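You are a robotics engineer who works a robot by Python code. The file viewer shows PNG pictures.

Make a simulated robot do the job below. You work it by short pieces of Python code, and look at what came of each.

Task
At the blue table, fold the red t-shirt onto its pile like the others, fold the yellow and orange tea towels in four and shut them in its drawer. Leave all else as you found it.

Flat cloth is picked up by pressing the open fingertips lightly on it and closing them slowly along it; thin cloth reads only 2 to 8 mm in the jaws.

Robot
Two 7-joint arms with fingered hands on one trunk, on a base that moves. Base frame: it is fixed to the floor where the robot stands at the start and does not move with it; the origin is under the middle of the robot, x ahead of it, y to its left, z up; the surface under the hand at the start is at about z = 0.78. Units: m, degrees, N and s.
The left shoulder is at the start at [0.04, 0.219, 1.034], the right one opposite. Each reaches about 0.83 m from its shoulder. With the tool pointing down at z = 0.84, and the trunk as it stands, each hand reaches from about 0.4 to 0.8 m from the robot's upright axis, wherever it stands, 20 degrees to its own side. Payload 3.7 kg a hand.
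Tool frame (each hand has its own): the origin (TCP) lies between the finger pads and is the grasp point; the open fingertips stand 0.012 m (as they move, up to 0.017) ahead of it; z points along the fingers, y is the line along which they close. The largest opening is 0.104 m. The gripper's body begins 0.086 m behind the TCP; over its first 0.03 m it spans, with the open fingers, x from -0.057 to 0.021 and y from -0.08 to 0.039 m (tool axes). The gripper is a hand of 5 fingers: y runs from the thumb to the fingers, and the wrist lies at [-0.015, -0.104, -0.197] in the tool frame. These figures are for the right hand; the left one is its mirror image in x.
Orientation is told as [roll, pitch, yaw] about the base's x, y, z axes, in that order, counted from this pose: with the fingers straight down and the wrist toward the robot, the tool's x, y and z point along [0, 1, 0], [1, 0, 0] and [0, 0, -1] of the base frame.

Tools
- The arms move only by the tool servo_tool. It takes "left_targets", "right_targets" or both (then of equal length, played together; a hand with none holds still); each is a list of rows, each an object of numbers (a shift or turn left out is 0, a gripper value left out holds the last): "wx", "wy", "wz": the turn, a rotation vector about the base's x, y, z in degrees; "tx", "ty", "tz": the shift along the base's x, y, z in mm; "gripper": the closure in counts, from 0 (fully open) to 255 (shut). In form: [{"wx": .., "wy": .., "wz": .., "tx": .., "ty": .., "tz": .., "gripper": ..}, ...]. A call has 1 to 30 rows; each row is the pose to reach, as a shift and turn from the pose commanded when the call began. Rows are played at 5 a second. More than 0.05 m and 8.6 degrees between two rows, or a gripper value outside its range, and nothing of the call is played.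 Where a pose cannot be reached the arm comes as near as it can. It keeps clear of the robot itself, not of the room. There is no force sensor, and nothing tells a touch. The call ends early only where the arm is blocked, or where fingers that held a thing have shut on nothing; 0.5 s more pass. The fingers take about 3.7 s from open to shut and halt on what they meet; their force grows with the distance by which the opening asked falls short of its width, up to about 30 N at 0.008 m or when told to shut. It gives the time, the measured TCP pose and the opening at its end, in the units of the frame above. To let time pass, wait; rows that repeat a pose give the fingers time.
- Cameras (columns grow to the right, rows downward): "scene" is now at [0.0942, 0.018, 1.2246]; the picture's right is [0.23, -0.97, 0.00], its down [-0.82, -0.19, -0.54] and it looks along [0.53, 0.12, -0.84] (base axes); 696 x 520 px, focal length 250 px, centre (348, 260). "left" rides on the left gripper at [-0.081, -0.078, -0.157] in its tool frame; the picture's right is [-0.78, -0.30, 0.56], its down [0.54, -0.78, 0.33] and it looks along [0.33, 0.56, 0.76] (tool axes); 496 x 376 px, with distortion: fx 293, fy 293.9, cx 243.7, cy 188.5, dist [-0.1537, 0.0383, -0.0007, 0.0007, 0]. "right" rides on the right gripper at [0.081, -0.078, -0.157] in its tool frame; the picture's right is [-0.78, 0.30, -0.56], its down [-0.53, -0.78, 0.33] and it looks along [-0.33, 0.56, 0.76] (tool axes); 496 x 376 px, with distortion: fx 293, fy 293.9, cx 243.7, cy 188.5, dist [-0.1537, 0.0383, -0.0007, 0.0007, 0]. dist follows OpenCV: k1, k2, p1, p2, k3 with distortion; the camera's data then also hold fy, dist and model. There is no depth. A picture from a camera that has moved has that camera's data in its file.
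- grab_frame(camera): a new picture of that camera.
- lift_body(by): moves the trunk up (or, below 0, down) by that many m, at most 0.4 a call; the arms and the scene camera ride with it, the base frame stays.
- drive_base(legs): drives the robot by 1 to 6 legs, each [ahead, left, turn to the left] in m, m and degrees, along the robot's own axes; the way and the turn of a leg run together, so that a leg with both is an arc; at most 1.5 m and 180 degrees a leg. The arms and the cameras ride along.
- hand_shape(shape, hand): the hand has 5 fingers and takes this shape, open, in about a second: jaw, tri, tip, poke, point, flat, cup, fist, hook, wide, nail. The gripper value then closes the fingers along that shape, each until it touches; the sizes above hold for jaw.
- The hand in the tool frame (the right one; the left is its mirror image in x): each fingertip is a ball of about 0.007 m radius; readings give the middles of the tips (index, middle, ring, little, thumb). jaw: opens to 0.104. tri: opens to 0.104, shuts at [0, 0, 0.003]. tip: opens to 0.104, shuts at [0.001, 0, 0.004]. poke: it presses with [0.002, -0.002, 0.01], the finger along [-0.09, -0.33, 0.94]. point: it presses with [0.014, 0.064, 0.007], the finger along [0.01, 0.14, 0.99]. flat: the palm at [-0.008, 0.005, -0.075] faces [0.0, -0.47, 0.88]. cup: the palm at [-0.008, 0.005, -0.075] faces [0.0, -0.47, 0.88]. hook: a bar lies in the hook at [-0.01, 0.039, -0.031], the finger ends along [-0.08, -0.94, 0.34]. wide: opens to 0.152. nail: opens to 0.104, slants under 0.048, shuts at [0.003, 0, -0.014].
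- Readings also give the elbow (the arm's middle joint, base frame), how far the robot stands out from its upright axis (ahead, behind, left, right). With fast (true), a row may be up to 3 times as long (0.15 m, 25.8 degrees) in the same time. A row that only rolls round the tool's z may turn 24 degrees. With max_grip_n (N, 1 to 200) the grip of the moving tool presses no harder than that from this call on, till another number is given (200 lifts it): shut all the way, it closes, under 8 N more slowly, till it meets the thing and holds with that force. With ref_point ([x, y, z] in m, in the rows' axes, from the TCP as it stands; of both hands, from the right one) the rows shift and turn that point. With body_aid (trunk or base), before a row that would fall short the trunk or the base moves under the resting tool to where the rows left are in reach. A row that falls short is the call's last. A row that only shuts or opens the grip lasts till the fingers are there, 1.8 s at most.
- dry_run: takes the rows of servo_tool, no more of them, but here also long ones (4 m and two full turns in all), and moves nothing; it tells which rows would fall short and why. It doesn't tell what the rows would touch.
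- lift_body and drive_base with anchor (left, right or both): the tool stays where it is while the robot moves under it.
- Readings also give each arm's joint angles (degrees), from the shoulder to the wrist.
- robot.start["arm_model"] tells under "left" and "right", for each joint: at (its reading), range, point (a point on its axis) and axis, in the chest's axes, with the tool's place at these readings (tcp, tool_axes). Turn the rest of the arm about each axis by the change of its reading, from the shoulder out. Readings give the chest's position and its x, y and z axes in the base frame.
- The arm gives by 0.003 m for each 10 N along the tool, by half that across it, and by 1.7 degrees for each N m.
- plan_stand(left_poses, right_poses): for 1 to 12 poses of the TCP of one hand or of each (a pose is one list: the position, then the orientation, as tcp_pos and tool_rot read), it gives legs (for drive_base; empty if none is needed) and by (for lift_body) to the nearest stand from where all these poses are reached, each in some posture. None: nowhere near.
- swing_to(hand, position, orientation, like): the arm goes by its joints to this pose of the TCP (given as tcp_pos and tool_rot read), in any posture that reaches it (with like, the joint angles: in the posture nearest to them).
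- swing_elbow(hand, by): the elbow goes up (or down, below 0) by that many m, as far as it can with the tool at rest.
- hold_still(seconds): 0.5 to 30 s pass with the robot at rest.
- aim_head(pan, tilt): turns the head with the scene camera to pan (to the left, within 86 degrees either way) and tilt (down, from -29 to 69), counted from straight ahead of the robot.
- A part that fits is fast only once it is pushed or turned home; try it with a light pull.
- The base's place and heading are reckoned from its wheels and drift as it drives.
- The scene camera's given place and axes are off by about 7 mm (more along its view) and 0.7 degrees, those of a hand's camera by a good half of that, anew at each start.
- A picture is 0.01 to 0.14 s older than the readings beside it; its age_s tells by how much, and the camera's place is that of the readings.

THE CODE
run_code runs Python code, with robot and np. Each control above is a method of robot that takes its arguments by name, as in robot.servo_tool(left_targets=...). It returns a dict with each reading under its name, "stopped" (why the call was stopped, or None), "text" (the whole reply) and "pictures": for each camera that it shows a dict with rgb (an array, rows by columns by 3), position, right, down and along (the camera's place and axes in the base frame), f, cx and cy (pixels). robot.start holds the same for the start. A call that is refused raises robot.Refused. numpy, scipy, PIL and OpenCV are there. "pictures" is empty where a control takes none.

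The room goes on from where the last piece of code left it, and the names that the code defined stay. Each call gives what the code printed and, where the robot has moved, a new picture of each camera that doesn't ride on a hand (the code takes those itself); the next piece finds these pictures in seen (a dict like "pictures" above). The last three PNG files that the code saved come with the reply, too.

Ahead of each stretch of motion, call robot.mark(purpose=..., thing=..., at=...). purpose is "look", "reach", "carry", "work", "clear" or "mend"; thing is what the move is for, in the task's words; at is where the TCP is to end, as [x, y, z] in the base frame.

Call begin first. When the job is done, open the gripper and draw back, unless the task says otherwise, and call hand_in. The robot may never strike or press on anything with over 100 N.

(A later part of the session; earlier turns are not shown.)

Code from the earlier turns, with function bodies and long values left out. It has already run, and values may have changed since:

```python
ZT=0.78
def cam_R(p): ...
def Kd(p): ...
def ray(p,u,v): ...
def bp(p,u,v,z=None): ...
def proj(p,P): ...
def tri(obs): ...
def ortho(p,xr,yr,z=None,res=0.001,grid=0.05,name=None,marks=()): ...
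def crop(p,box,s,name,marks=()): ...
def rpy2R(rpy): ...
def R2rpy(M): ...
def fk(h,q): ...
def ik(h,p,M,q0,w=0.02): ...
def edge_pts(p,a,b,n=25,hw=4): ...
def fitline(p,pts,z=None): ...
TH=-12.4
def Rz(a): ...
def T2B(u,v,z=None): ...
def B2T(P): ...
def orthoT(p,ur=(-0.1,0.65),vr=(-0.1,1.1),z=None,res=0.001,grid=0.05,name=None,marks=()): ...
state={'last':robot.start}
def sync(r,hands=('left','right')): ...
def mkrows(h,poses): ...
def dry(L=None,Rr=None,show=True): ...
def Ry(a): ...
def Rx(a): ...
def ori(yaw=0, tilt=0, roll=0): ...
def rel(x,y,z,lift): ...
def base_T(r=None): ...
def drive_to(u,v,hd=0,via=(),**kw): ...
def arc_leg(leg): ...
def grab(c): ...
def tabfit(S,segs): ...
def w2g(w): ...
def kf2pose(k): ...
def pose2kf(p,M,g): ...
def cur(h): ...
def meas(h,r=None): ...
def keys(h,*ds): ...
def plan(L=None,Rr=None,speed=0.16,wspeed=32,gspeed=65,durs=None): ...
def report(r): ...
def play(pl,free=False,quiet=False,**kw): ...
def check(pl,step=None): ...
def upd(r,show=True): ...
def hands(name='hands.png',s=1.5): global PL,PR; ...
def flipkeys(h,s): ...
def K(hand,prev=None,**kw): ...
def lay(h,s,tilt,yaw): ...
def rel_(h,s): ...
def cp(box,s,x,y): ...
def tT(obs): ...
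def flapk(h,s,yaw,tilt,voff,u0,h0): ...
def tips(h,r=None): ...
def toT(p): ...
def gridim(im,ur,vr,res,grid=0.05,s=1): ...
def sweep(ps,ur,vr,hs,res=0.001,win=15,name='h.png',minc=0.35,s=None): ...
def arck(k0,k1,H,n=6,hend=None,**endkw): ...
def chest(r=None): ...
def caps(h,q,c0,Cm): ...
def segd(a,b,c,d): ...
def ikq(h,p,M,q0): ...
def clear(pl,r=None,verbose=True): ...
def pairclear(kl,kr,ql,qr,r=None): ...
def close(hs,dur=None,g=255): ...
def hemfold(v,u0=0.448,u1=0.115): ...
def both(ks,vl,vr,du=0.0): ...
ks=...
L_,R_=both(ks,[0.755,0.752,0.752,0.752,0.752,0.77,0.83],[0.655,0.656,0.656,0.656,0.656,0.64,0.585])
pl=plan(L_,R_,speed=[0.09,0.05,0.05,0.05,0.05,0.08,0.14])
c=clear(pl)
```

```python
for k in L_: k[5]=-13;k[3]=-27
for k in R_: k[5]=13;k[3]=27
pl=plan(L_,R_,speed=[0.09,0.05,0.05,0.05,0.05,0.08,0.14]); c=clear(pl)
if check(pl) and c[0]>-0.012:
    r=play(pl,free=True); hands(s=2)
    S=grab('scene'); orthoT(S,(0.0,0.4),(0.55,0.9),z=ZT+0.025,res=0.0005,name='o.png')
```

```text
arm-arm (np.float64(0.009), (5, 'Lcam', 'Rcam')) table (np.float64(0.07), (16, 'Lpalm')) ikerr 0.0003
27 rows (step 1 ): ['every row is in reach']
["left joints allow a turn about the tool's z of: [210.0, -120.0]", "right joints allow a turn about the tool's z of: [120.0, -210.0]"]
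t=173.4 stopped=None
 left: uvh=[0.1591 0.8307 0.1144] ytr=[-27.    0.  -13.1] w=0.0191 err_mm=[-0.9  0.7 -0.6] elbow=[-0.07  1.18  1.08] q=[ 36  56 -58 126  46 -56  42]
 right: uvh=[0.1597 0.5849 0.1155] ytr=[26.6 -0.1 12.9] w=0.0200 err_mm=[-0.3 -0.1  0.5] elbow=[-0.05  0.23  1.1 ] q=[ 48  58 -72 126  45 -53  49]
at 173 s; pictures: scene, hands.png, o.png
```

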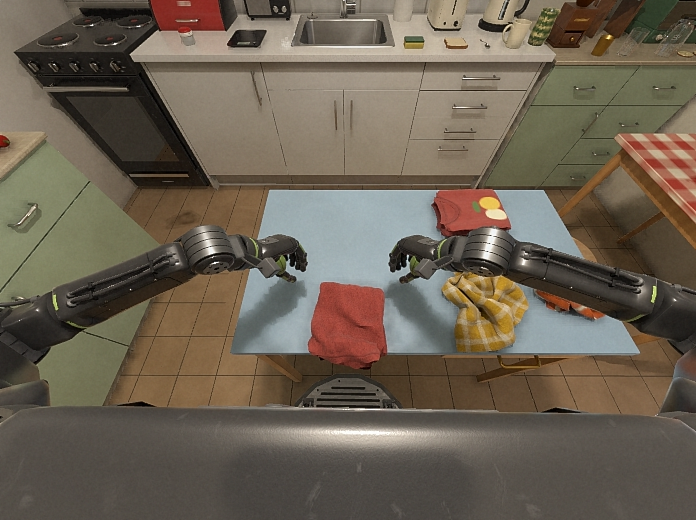

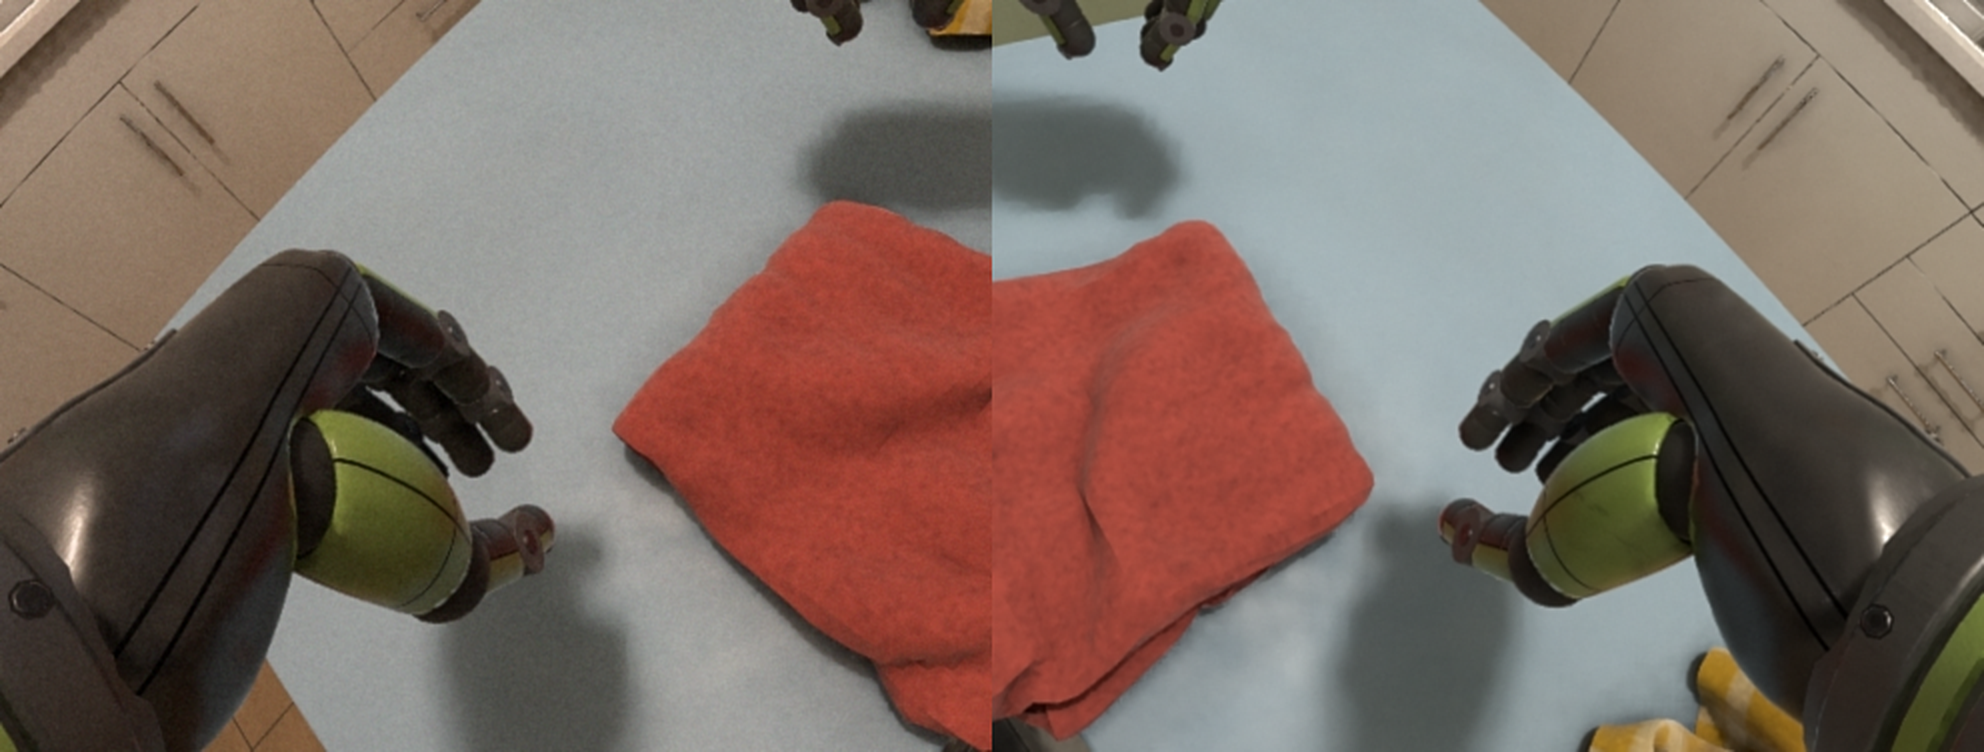

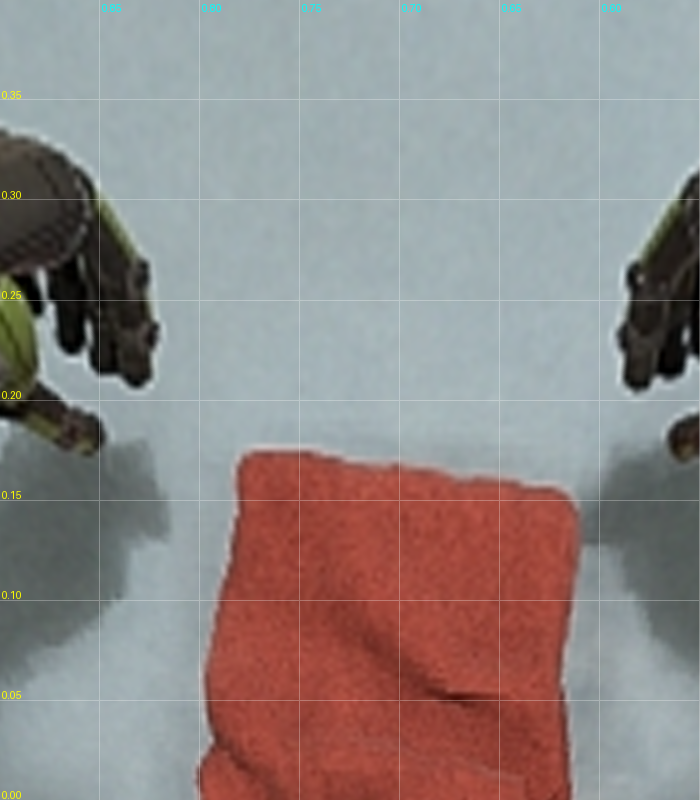

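```python
orthoT(S,(-0.1,0.25),(0.55,0.9),z=ZT+0.025,res=0.0005,name='o.png'); crop(S,(295,270,400,385),9,'c3.png')
print('fold L',tT([(PL,615/2,430/2),(PR,(1200-992)/2,222/2)]),'fold R',tT([(PL,835/2,203/2),(PR,(1373-992)/2,485/2)]))
```

```text
fold L (array([0.1753, 0.7749, 0.0325]), array([0.0035, 0.0035])) fold R (array([0.158 , 0.613 , 0.0345]), array([0.005, 0.005]))
at 173 s; pictures: o.png, c3.png
```

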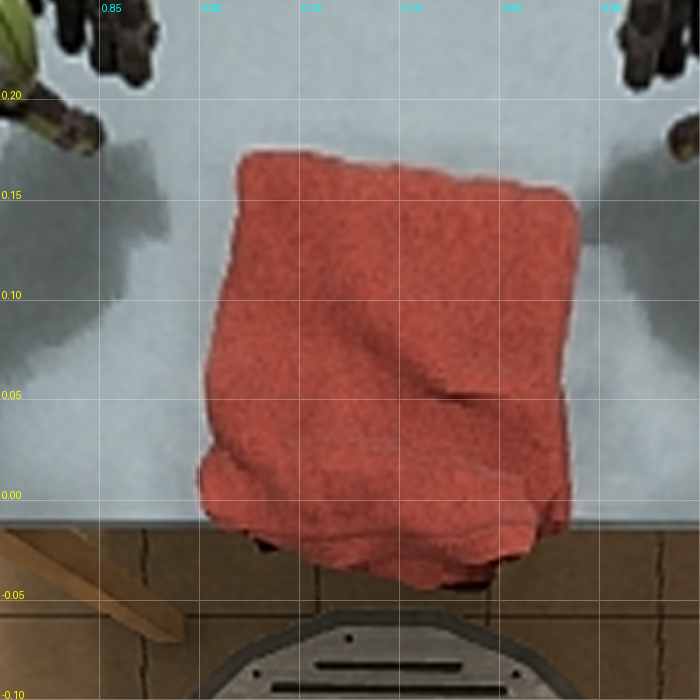

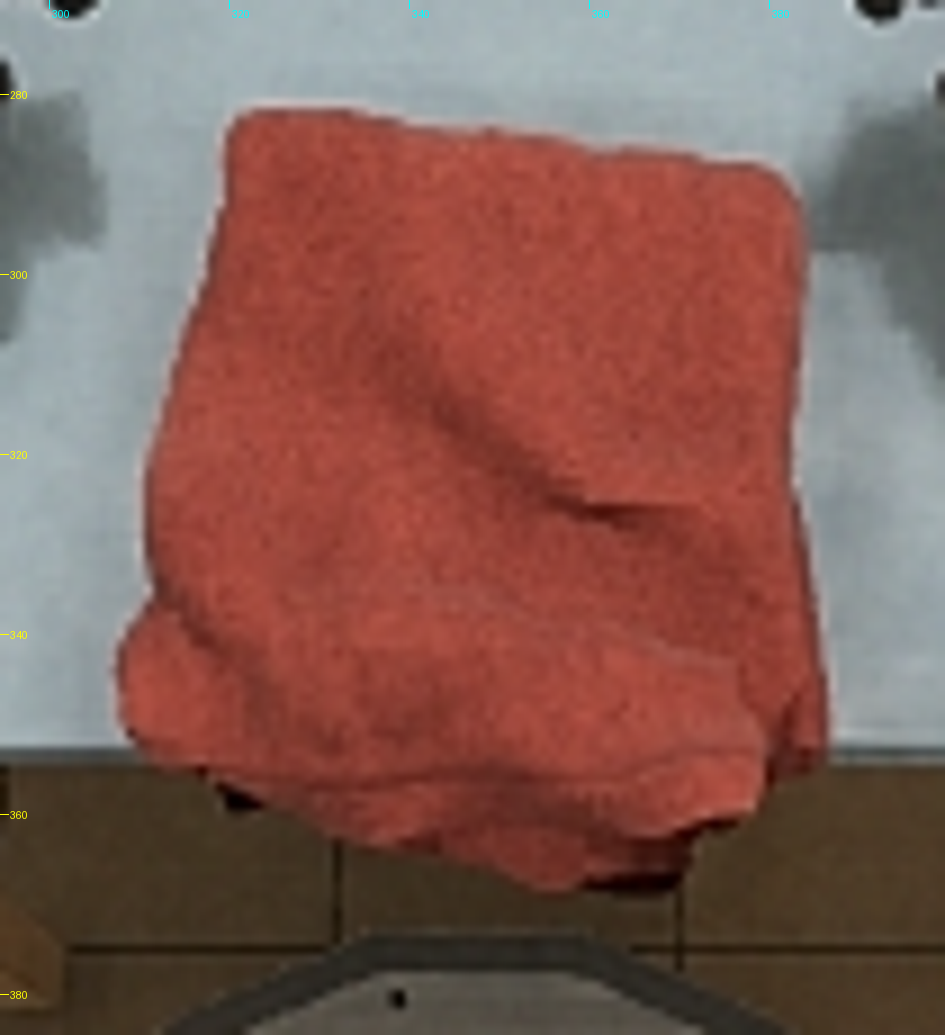

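```python
def fake(ub,vb,hd,zc):
    P=T2B(ub,vb,zc); return {'chest position':list(P),'chest axes':Rz(hd+TH).T.tolist()}
def reach(h,kfs,ub,vb,hd,zc,q0):
    c0,Cm=chest(fake(ub,vb,hd,zc)); q=np.array(q0,float); out=[]
    for k in kfs:
        p,M,_=kf2pose(k); q,e=ikq(h,Cm.T@(p-c0),Cm.T@M,q); el=B2T(c0+Cm@fk(h,q)[2][3]); out.append((q.copy(),e,el))
    return out
laykf=[[0.443,0.42,0.25,90,0,0,0],[0.443,0.37,0.18,90,12,0,0],[0.443,0.30,0.11,90,28,0,0],[0.443,0.24,0.06,90,40,0,0]]
for ub,vb,hd,zc in [(-0.21,0.38,18,1.12),(-0.21,0.40,25,1.12),(-0.22,0.36,25,1.12),(-0.21,0.36,25,1.22),(-0.22,0.36,30,1.14),(-0.2,0.38,10,1.08)]:
    o=reach('right',laykf,ub,vb,hd,zc,[60,30,-60,60,80,-60,-40])
    print((ub,vb,hd,zc),[(int(q[3]),round(e,3)) for q,e,el in o],'last q',o[-1][0].round(0),'elbow',o[-1][2].round(2))
```

```text
(-0.21, 0.38, 18, 1.12) [(38, np.float64(0.0)), (52, np.float64(0.0)), (46, np.float64(0.0)), (7, np.float64(0.003))] last q [  65.   33.  -34.    8.  120.  -97. -108.] elbow [0.19 0.11 1.02]
(-0.21, 0.4, 25, 1.12) [(55, np.float64(0.0)), (63, np.float64(0.0)), (54, np.float64(0.0)), (25, np.float64(0.0))] last q [  50.   48.  -30.   26.  130.  -94. -103.] elbow [0.18 0.09 0.99]
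(-0.22, 0.36, 25, 1.12) [(45, np.float64(0.0)), (58, np.float64(0.0)), (53, np.float64(0.0)), (27, np.float64(0.0))] last q [  51.   45.  -29.   28.  127.  -90. -101.] elbow [0.17 0.06 0.99]
(-0.21, 0.36, 25, 1.22) [(55, np.float64(0.0)), (59, np.float64(0.0)), (43, np.float64(0.0)), (2, np.float64(0.022))] last q [  55.   35.  -30.    2.  123.  -96. -120.] elbow [0.2  0.12 1.08]
(-0.22, 0.36, 30, 1.14) [(56, np.float64(0.0)), (64, np.float64(0.0)), (57, np.float64(0.0)), (31, np.float64(0.0))] last q [  42.   51.  -27.   32.  134.  -88. -103.] elbow [0.18 0.06 1.  ]
(-0.2, 0.38, 10, 1.08) [(2, np.float64(0.005)), (2, np.float64(0.851)), (2, np.float64(0.639)), (2, np.float64(0.735))] last q [ 136.  -23.  -64.    2.   88. -115. -172.] elbow [0.04 0.34 1.29]
at 173 s; pictures: none, as the robot has not moved
```

```python
robot.mark(purpose='reach',thing='red t-shirt (folded, at its fold)',at=list(T2B(0.149,0.698,0.796)))
L_=keys('left',dict(u=0.17,v=0.93,h=0.17,yaw=-20,roll=-5),dict(u=0.18,v=0.98,h=0.21,yaw=-15,roll=0,tilt=15))
R_=keys('right',dict(u=0.153,v=0.665,h=0.10,yaw=3,tilt=-4,roll=3,g=w2g(0.05)),dict(u=0.149,v=0.698,h=0.07,yaw=-7,tilt=-6,roll=0,g=w2g(0.058)))
pl=plan(L_,R_,speed=[0.14,0.1]); c=clear(pl)
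if check(pl) and c[0]>0.0:
    r=play(pl,free=True); hands(s=2); print(tips('right').round(3))
    orthoT(PR,(0.03,0.25),(0.58,0.83),z=ZT+0.025,res=0.0004,name='or.png')
```

```text
arm-arm (np.float64(0.104), (6, 'Lcam', 'Rcam')) table (np.float64(0.11), (9, 'Rpalm')) ikerr 0.0002
10 rows (step 1 ): ['every row is in reach']
["left joints allow a turn about the tool's z of: [20.0, -70.0]", "right joints allow a turn about the tool's z of: [20.0, -250.0]"]
t=176.6 stopped=None
 left: uvh=[0.1799 0.9797 0.211 ] ytr=[-15.3  14.8   0.2] w=0.0191 err_mm=[-0.1 -0.3  1. ] elbow=[-0.16  1.24  1.21] q=[ 32  88 -49 138  35 -43  57]
 right: uvh=[0.1492 0.6982 0.0704] ytr=[-6.7 -5.8  0. ] w=0.0565 err_mm=[0.2 0.2 0.4] elbow=[0.03 0.4  1.01] q=[  45   18  -78  114   17 -102   86]
[[0.185 0.7   0.063]
 [0.183 0.683 0.063]
 [0.181 0.668 0.067]
 [0.183 0.651 0.078]
 [0.113 0.702 0.072]]
at 177 s; pictures: scene, hands.png, or.png
```

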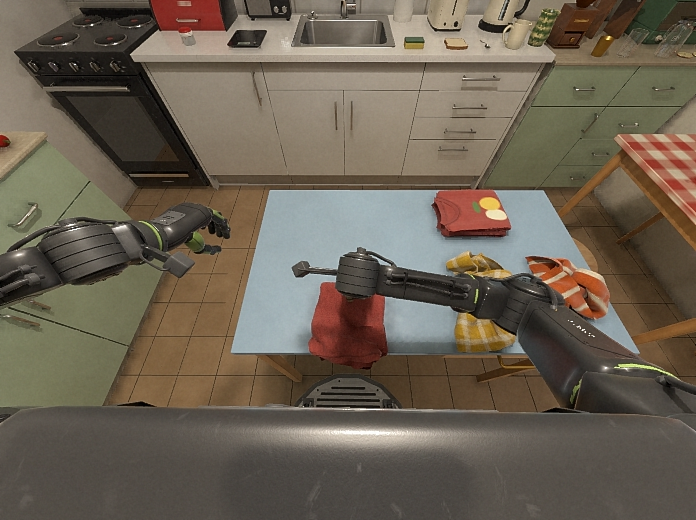

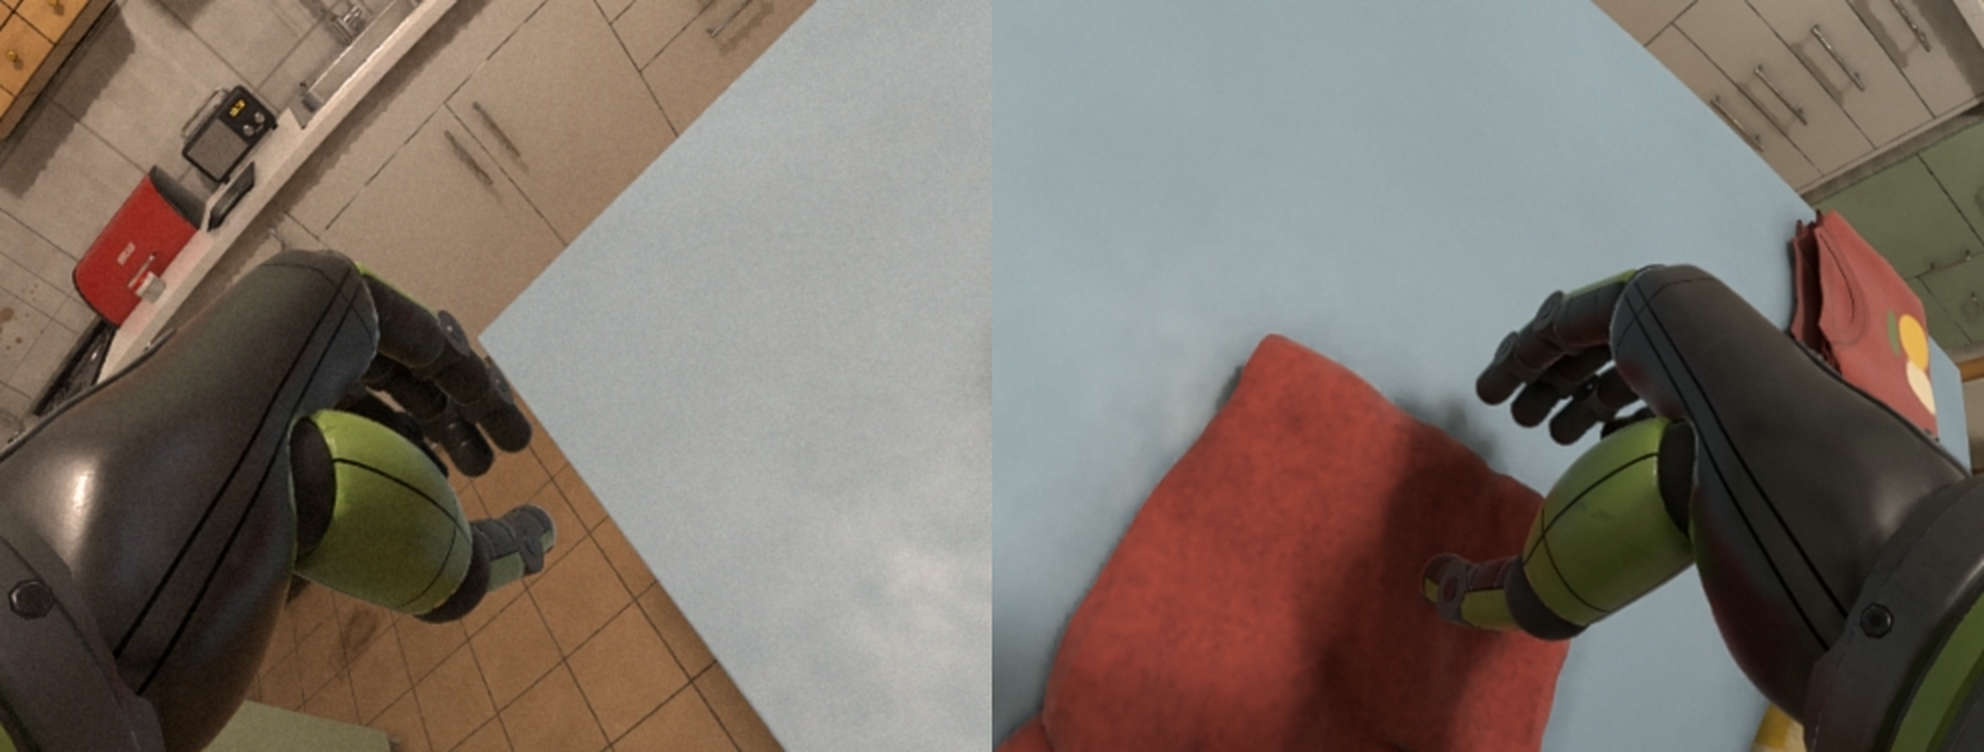

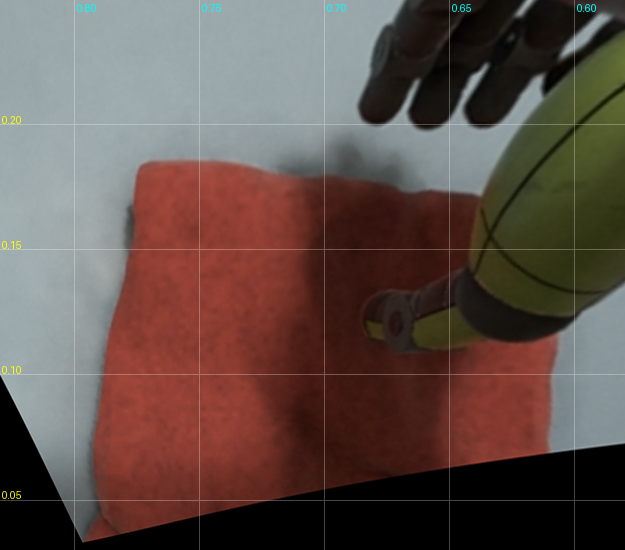

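```python
r=play(plan(None,keys('right',dict(u=0.157,v=0.696,h=0.045),dict(u=0.156,h=0.0135)),speed=0.04),quiet=True); report(r); hands('h1.png',s=2)
r=play(plan(None,keys('right',dict(g=255,h=0.0105),dict()),durs=[2.6,0.2]))
print(np.round(np.array(r['right_fingertips'])*1000,1).tolist()); hands(s=2)
```

```text
["right joints allow a turn about the tool's z of: [90.0, -240.0]"]
t=178.6 stopped=None
 left: uvh=[0.1795 0.9797 0.2112] ytr=[-15.3  14.8   0.2] w=0.0191 err_mm=[-0.4  0.   0.2] elbow=[-0.16  1.24  1.21] q=[ 33  88 -49 138  35 -43  57]
 right: uvh=[0.1566 0.6957 0.0159] ytr=[-6.7 -5.8  0. ] w=0.0583 err_mm=[ 0.6 -0.3  2.4] elbow=[0.02 0.4  1.  ] q=[ 42  19 -81 107  13 -93  87]
["right joints allow a turn about the tool's z of: [90.0, -240.0]"]
t=185.5 stopped=None
 left: uvh=[0.1795 0.9797 0.2111] ytr=[-15.2  14.8   0.2] w=0.0191 err_mm=[-0.4  0.   0.1] elbow=[-0.16  1.24  1.21] q=[ 33  88 -48 138  35 -43  57]
 right: uvh=[0.156  0.6957 0.0132] ytr=[-6.7 -5.7 -0.1] w=0.0067 err_mm=[ 0.  -0.3  2.7] elbow=[0.02 0.4  1.  ] q=[ 42  19 -82 106  13 -92  87]
[[14.9, 8.6, 3.3], [-10.7, 14.1, 4.4], [-27.6, 8.3, 0.5], [-42.2, 8.8, -12.9], [1.1, -3.1, 0.5]]
at 187 s; pictures: scene, h1.png, hands.png
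```

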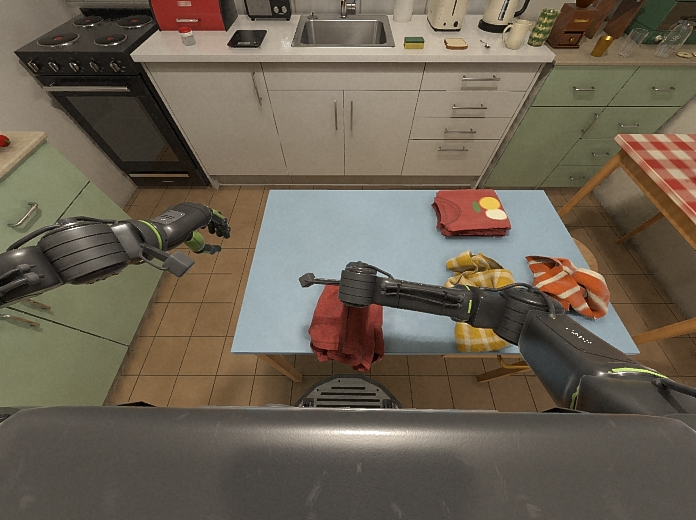

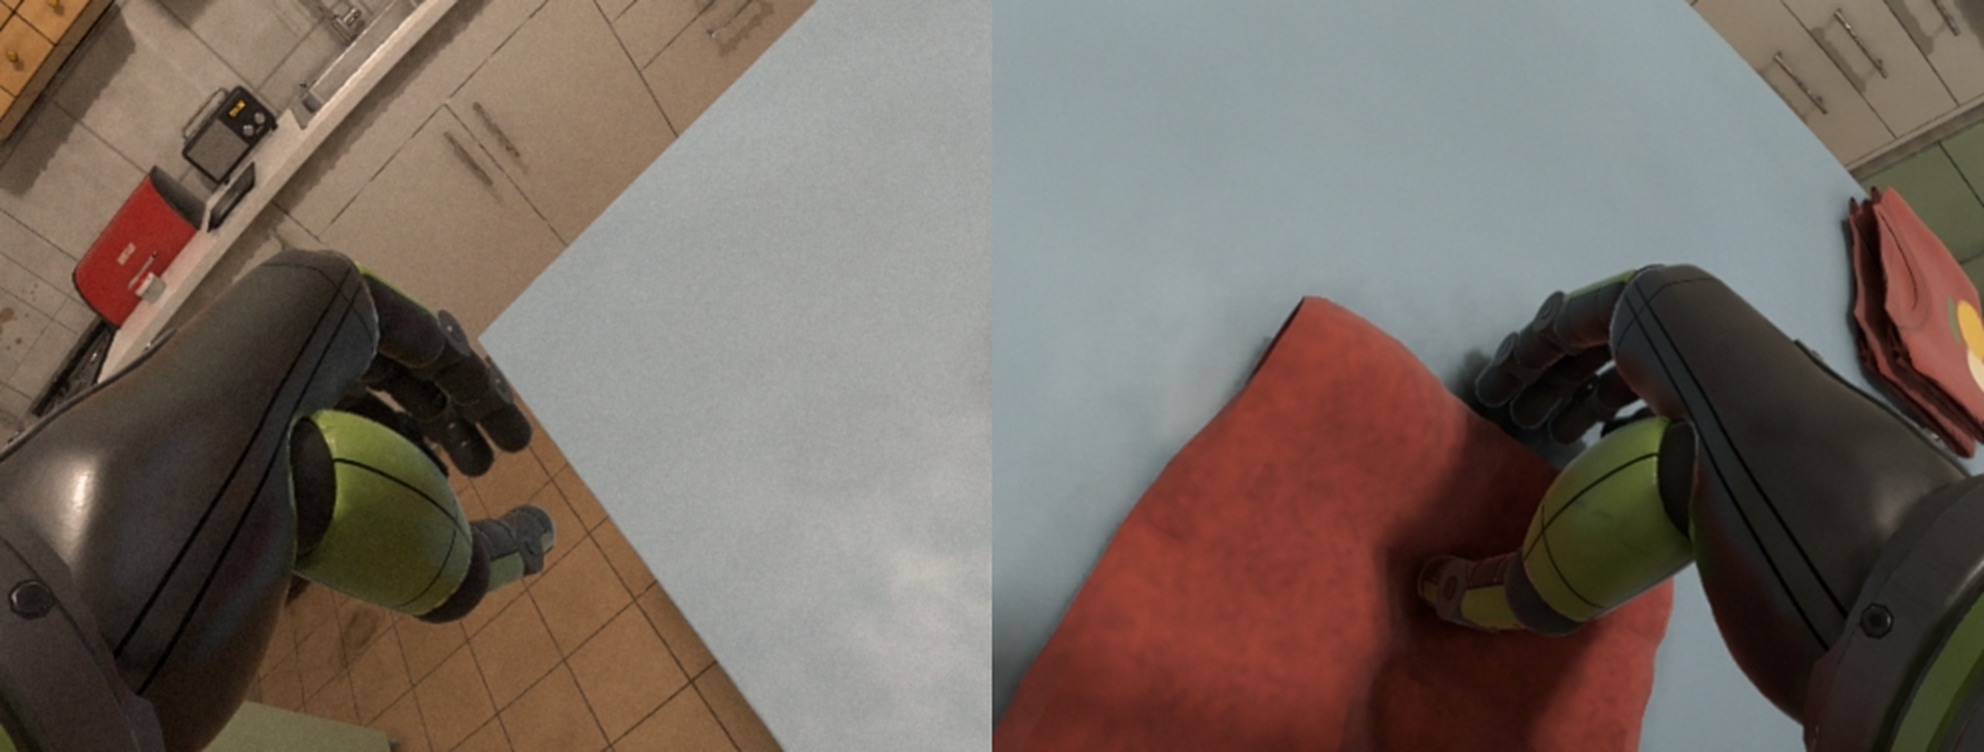

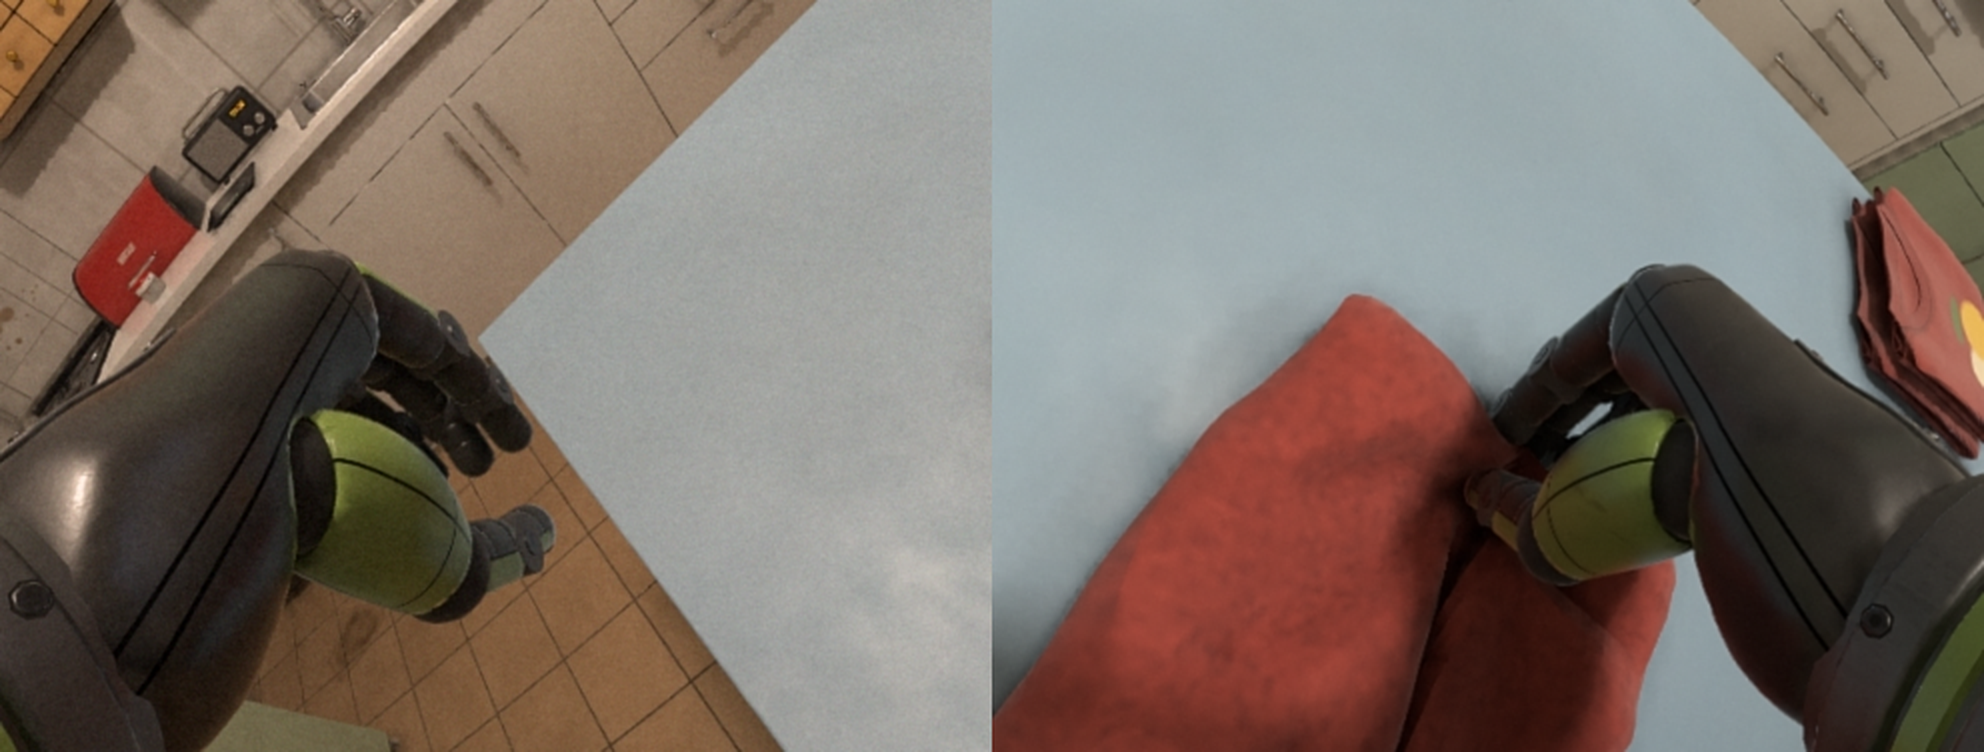

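```python
robot.mark(purpose='carry',thing='red t-shirt',at=list(T2B(0.443,0.235,0.84)))
r=play(plan(None,keys('right',dict(u=0.17,h=0.04),dict(u=0.2,h=0.115,tilt=0,yaw=5)),speed=0.06),free=True)
print(np.round(np.array(r['right_fingertips'])*1000,1).tolist()); hands(s=2)
S=grab('scene'); crop(S,(280,210,420,380),6,'c3.png')
```

```text
["right joints allow a turn about the tool's z of: [30.0, -230.0]"]
t=189.4 stopped=None
 left: uvh=[0.1799 0.9798 0.2109] ytr=[-15.2  14.8   0.1] w=0.0191 err_mm=[-0.   0.1 -0.1] elbow=[-0.16  1.24  1.21] q=[ 32  88 -49 138  35 -43  57]
 right: uvh=[0.1996 0.696  0.1155] ytr=[ 5.3 -0.1 -0.1] w=0.0058 err_mm=[-0.4 -0.   0.5] elbow=[0.05 0.38 1.05] q=[ 53  22 -77 115  22 -93  75]
[[2.3, 11.9, 4.0], [-11.6, 12.1, 4.1], [-28.6, 5.3, 0.7], [-43.3, 7.6, -12.8], [-1.8, -2.5, 0.5]]
at 192 s; pictures: scene, hands.png, c3.png
```

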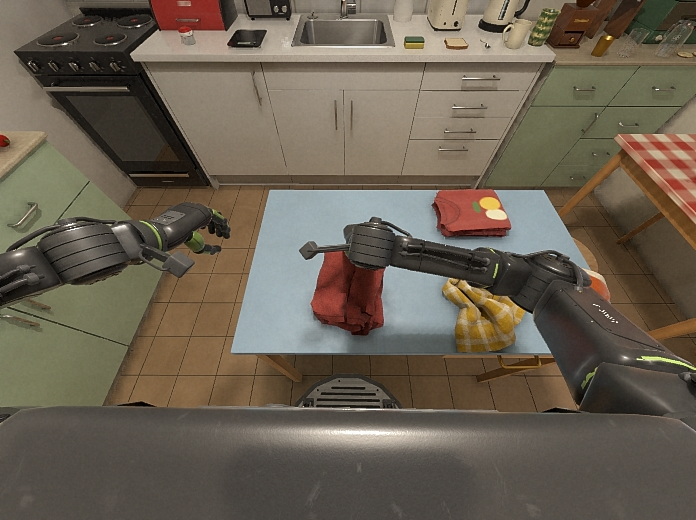

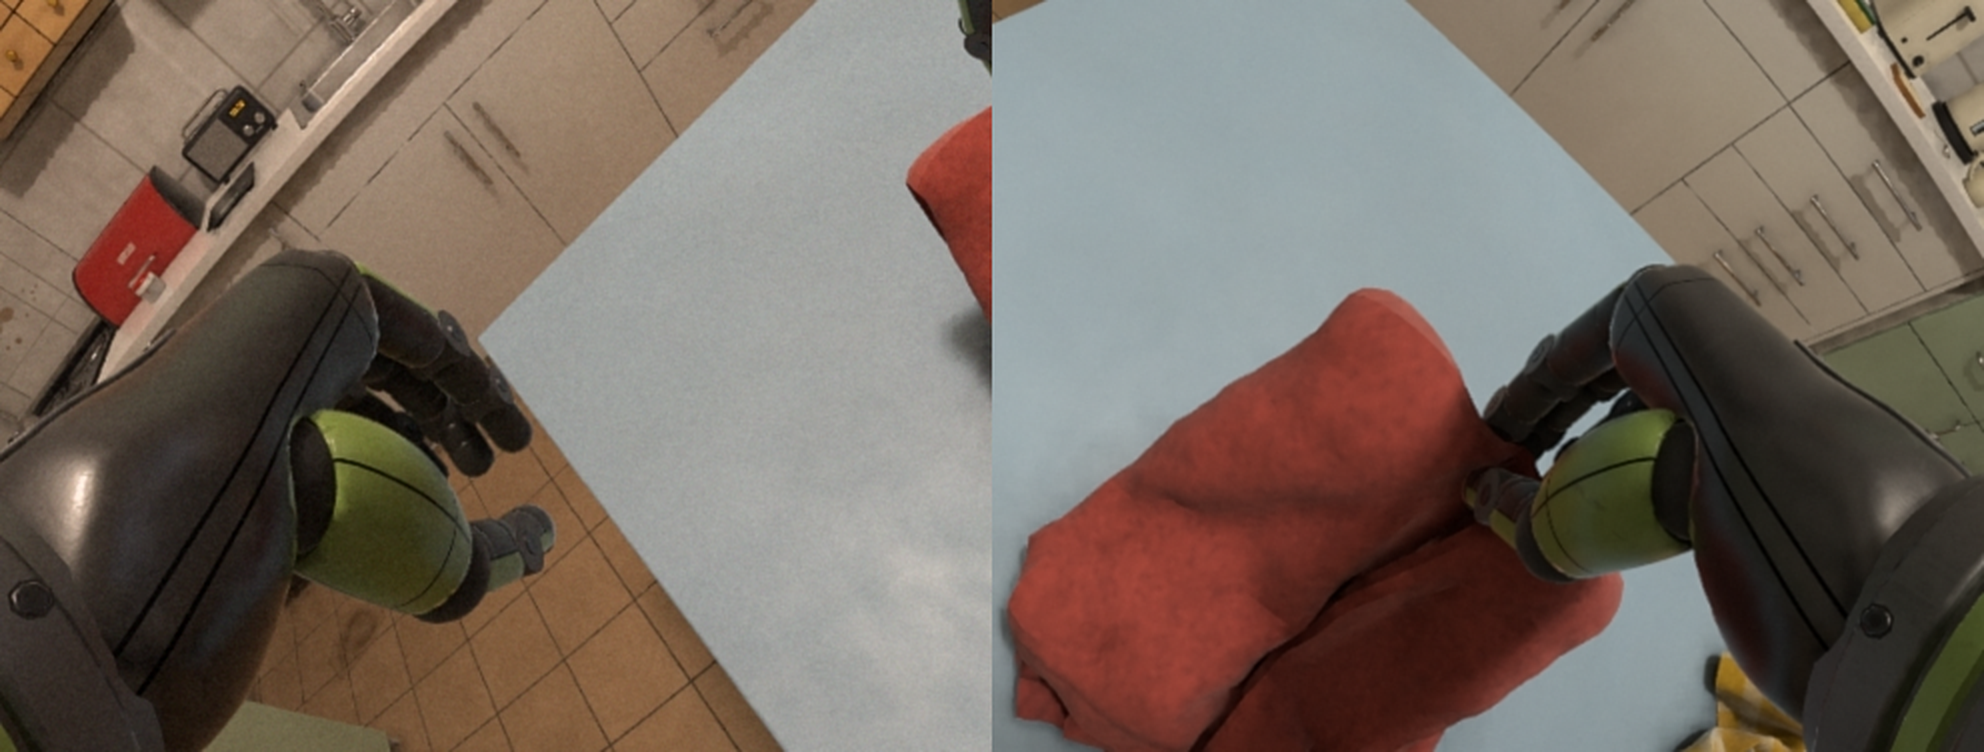

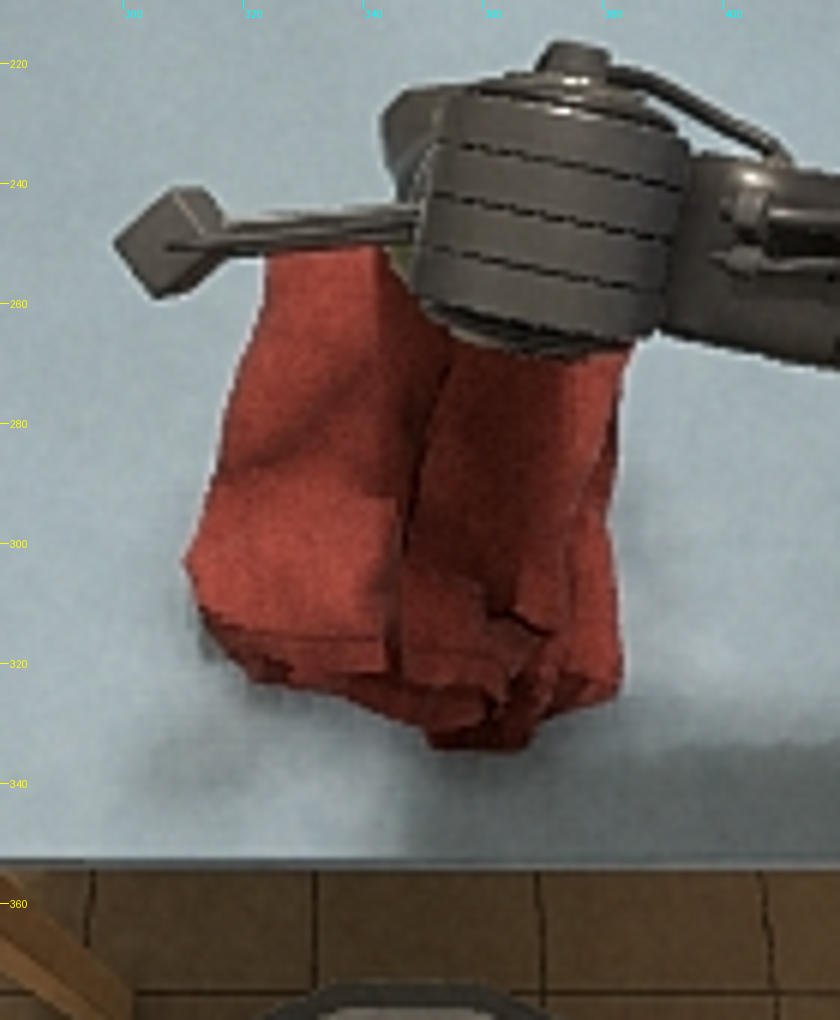

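```python
pl=plan(None,keys('right',dict(u=0.21,h=0.215,yaw=10),dict(u=0.25,v=0.66,h=0.29,yaw=38),dict(u=0.31,v=0.58,h=0.32,yaw=65,tilt=0)),speed=0.08,wspeed=22); c=clear(pl)
if check(pl):
    r=play(pl,free=True)
    print(np.round(np.array(r['right_fingertips'])*1000,1).tolist()); hands(s=2)
    S=grab('scene'); crop(S,(330,110,500,290),6,'c3.png')
```

```text
arm-arm (np.float64(0.112), (2, 'Lcam', 'Rcam')) table (np.float64(0.166), (0, 'Rpalm')) ikerr 0.0001
20 rows (step 1 ): ['every row is in reach']
["right joints allow a turn about the tool's z of: [190.0, -70.0]"]
t=197.9 stopped=None
 left: uvh=[0.1801 0.9794 0.211 ] ytr=[-15.3  14.8   0.2] w=0.0191 err_mm=[ 0.2 -0.3  0. ] elbow=[-0.16  1.24  1.21] q=[ 32  88 -49 138  35 -42  57]
 right: uvh=[0.31   0.5797 0.3192] ytr=[64.8 -0.1  0.2] w=0.0052 err_mm=[-0.  -0.3 -0.8] elbow=[0.07 0.32 1.16] q=[ 73  34 -49  86  85 -85 -20]
[[2.3, 11.9, 4.0], [-11.8, 11.1, 4.3], [-28.7, 5.3, 1.3], [-43.3, 7.6, -12.8], [0.1, -1.8, -0.2]]
at 199 s; pictures: scene, hands.png, c3.png
```

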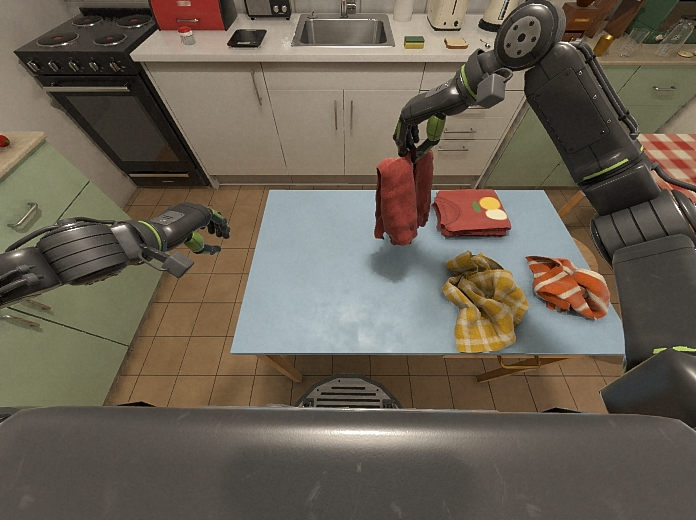

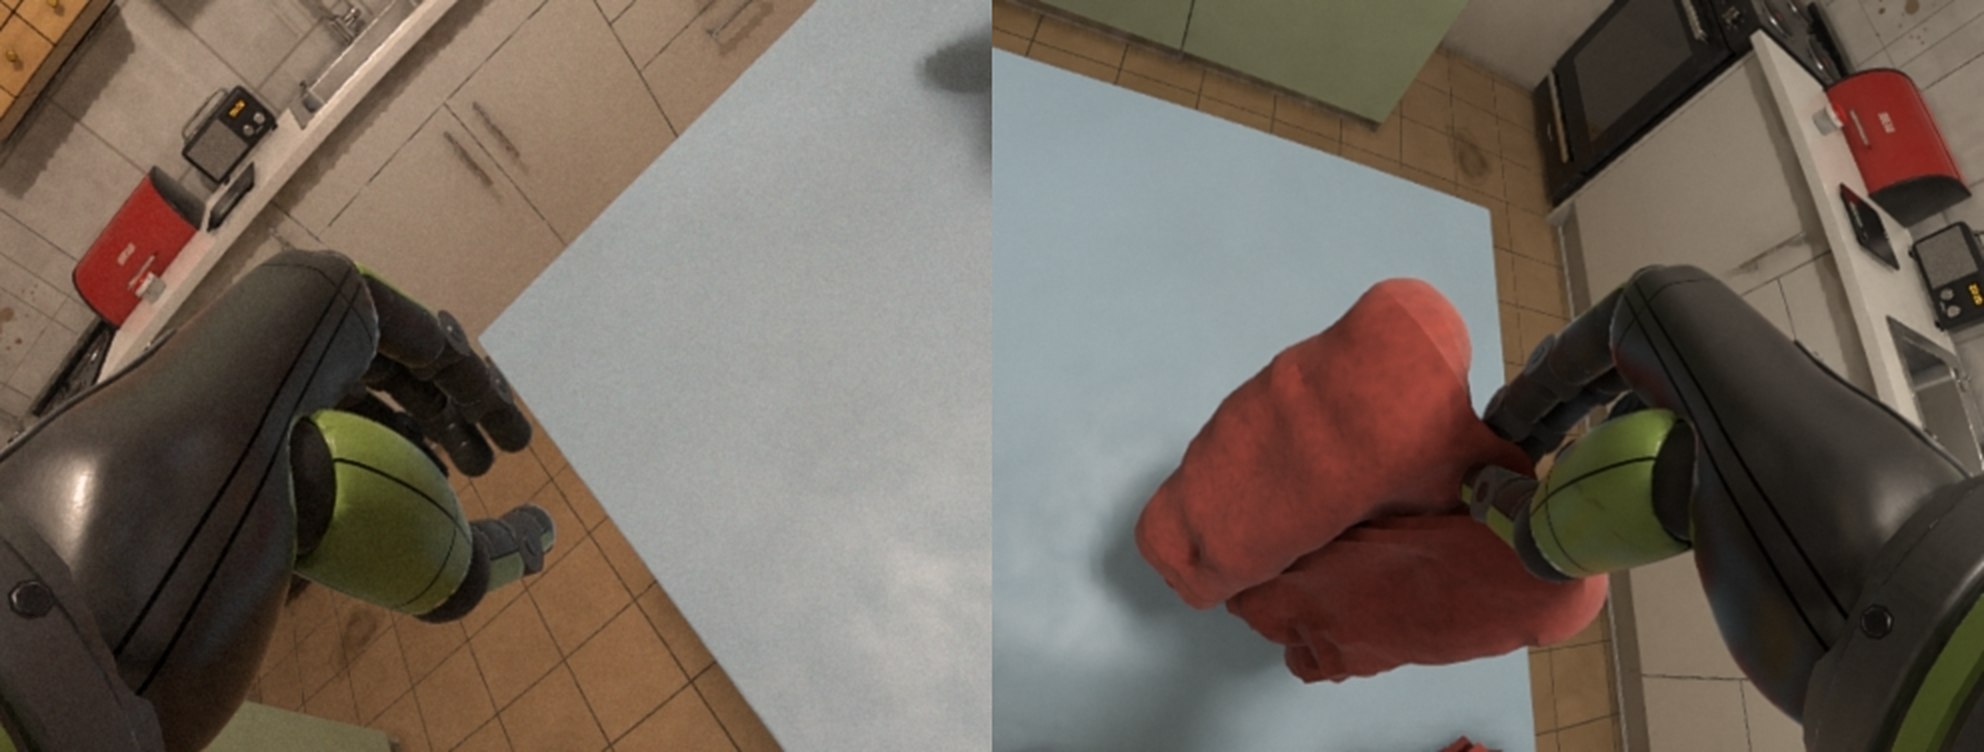

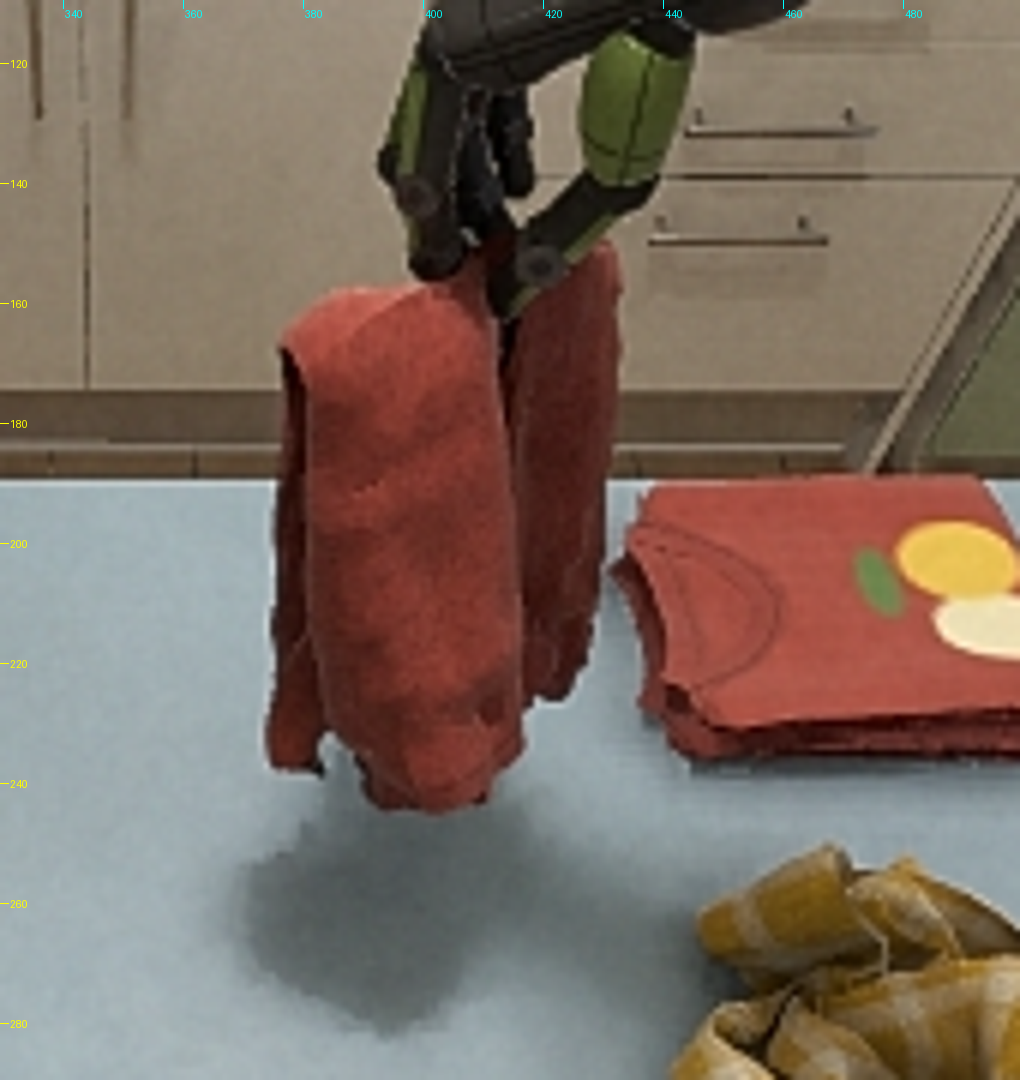

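```python
r=robot.drive_base(legs=[arc_leg(drive_to(-0.222,0.39,25)[0])]); upd(r); print(r['stopped'])
r=robot.lift_body(by=-0.10,anchor='right'); upd(r)
r=robot.aim_head(pan=-20,tilt=52); state['last']=r
S=grab('scene'); orthoT(S,(-0.05,0.65),(-0.05,0.75),z=ZT,res=0.0008,name='o.png'); hands(s=2)
```

```text
t=201.4 stopped=None
 left: uvh=[0.0359 0.8016 0.2112] ytr=[ 9.3 14.8  0.2] w=0.0191 err_mm=[0. 0. 0.] elbow=[-0.39  0.9   1.21] q=[ 32  88 -49 138  35 -43  57]
 right: uvh=[0.3211 0.4924 0.3192] ytr=[89.3 -0.1  0.2] w=0.0035 err_mm=[0. 0. 0.] elbow=[0.21 0.16 1.16] q=[ 73  34 -49  86  85 -85 -20]
 base [-0.222  0.381 24.5  ] chest z 1.2233
None
t=203.9 stopped=None
 left: uvh=[0.0354 0.8015 0.112 ] ytr=[ 9.4 14.8  0.2] w=0.0191 err_mm=[0. 0. 0.] elbow=[-0.39  0.9   1.11] q=[ 30  88 -46 138  35 -43  57]
 right: uvh=[0.3206 0.4934 0.3202] ytr=[89.3 -0.1  0.2] w=0.0035 err_mm=[0. 0. 0.] elbow=[0.22 0.18 1.12] q=[ 86  30 -46  78  89 -95 -18]
 base [-0.222  0.381 24.5  ] chest z 1.1234
at 206 s; pictures: scene, o.png, hands.png
```

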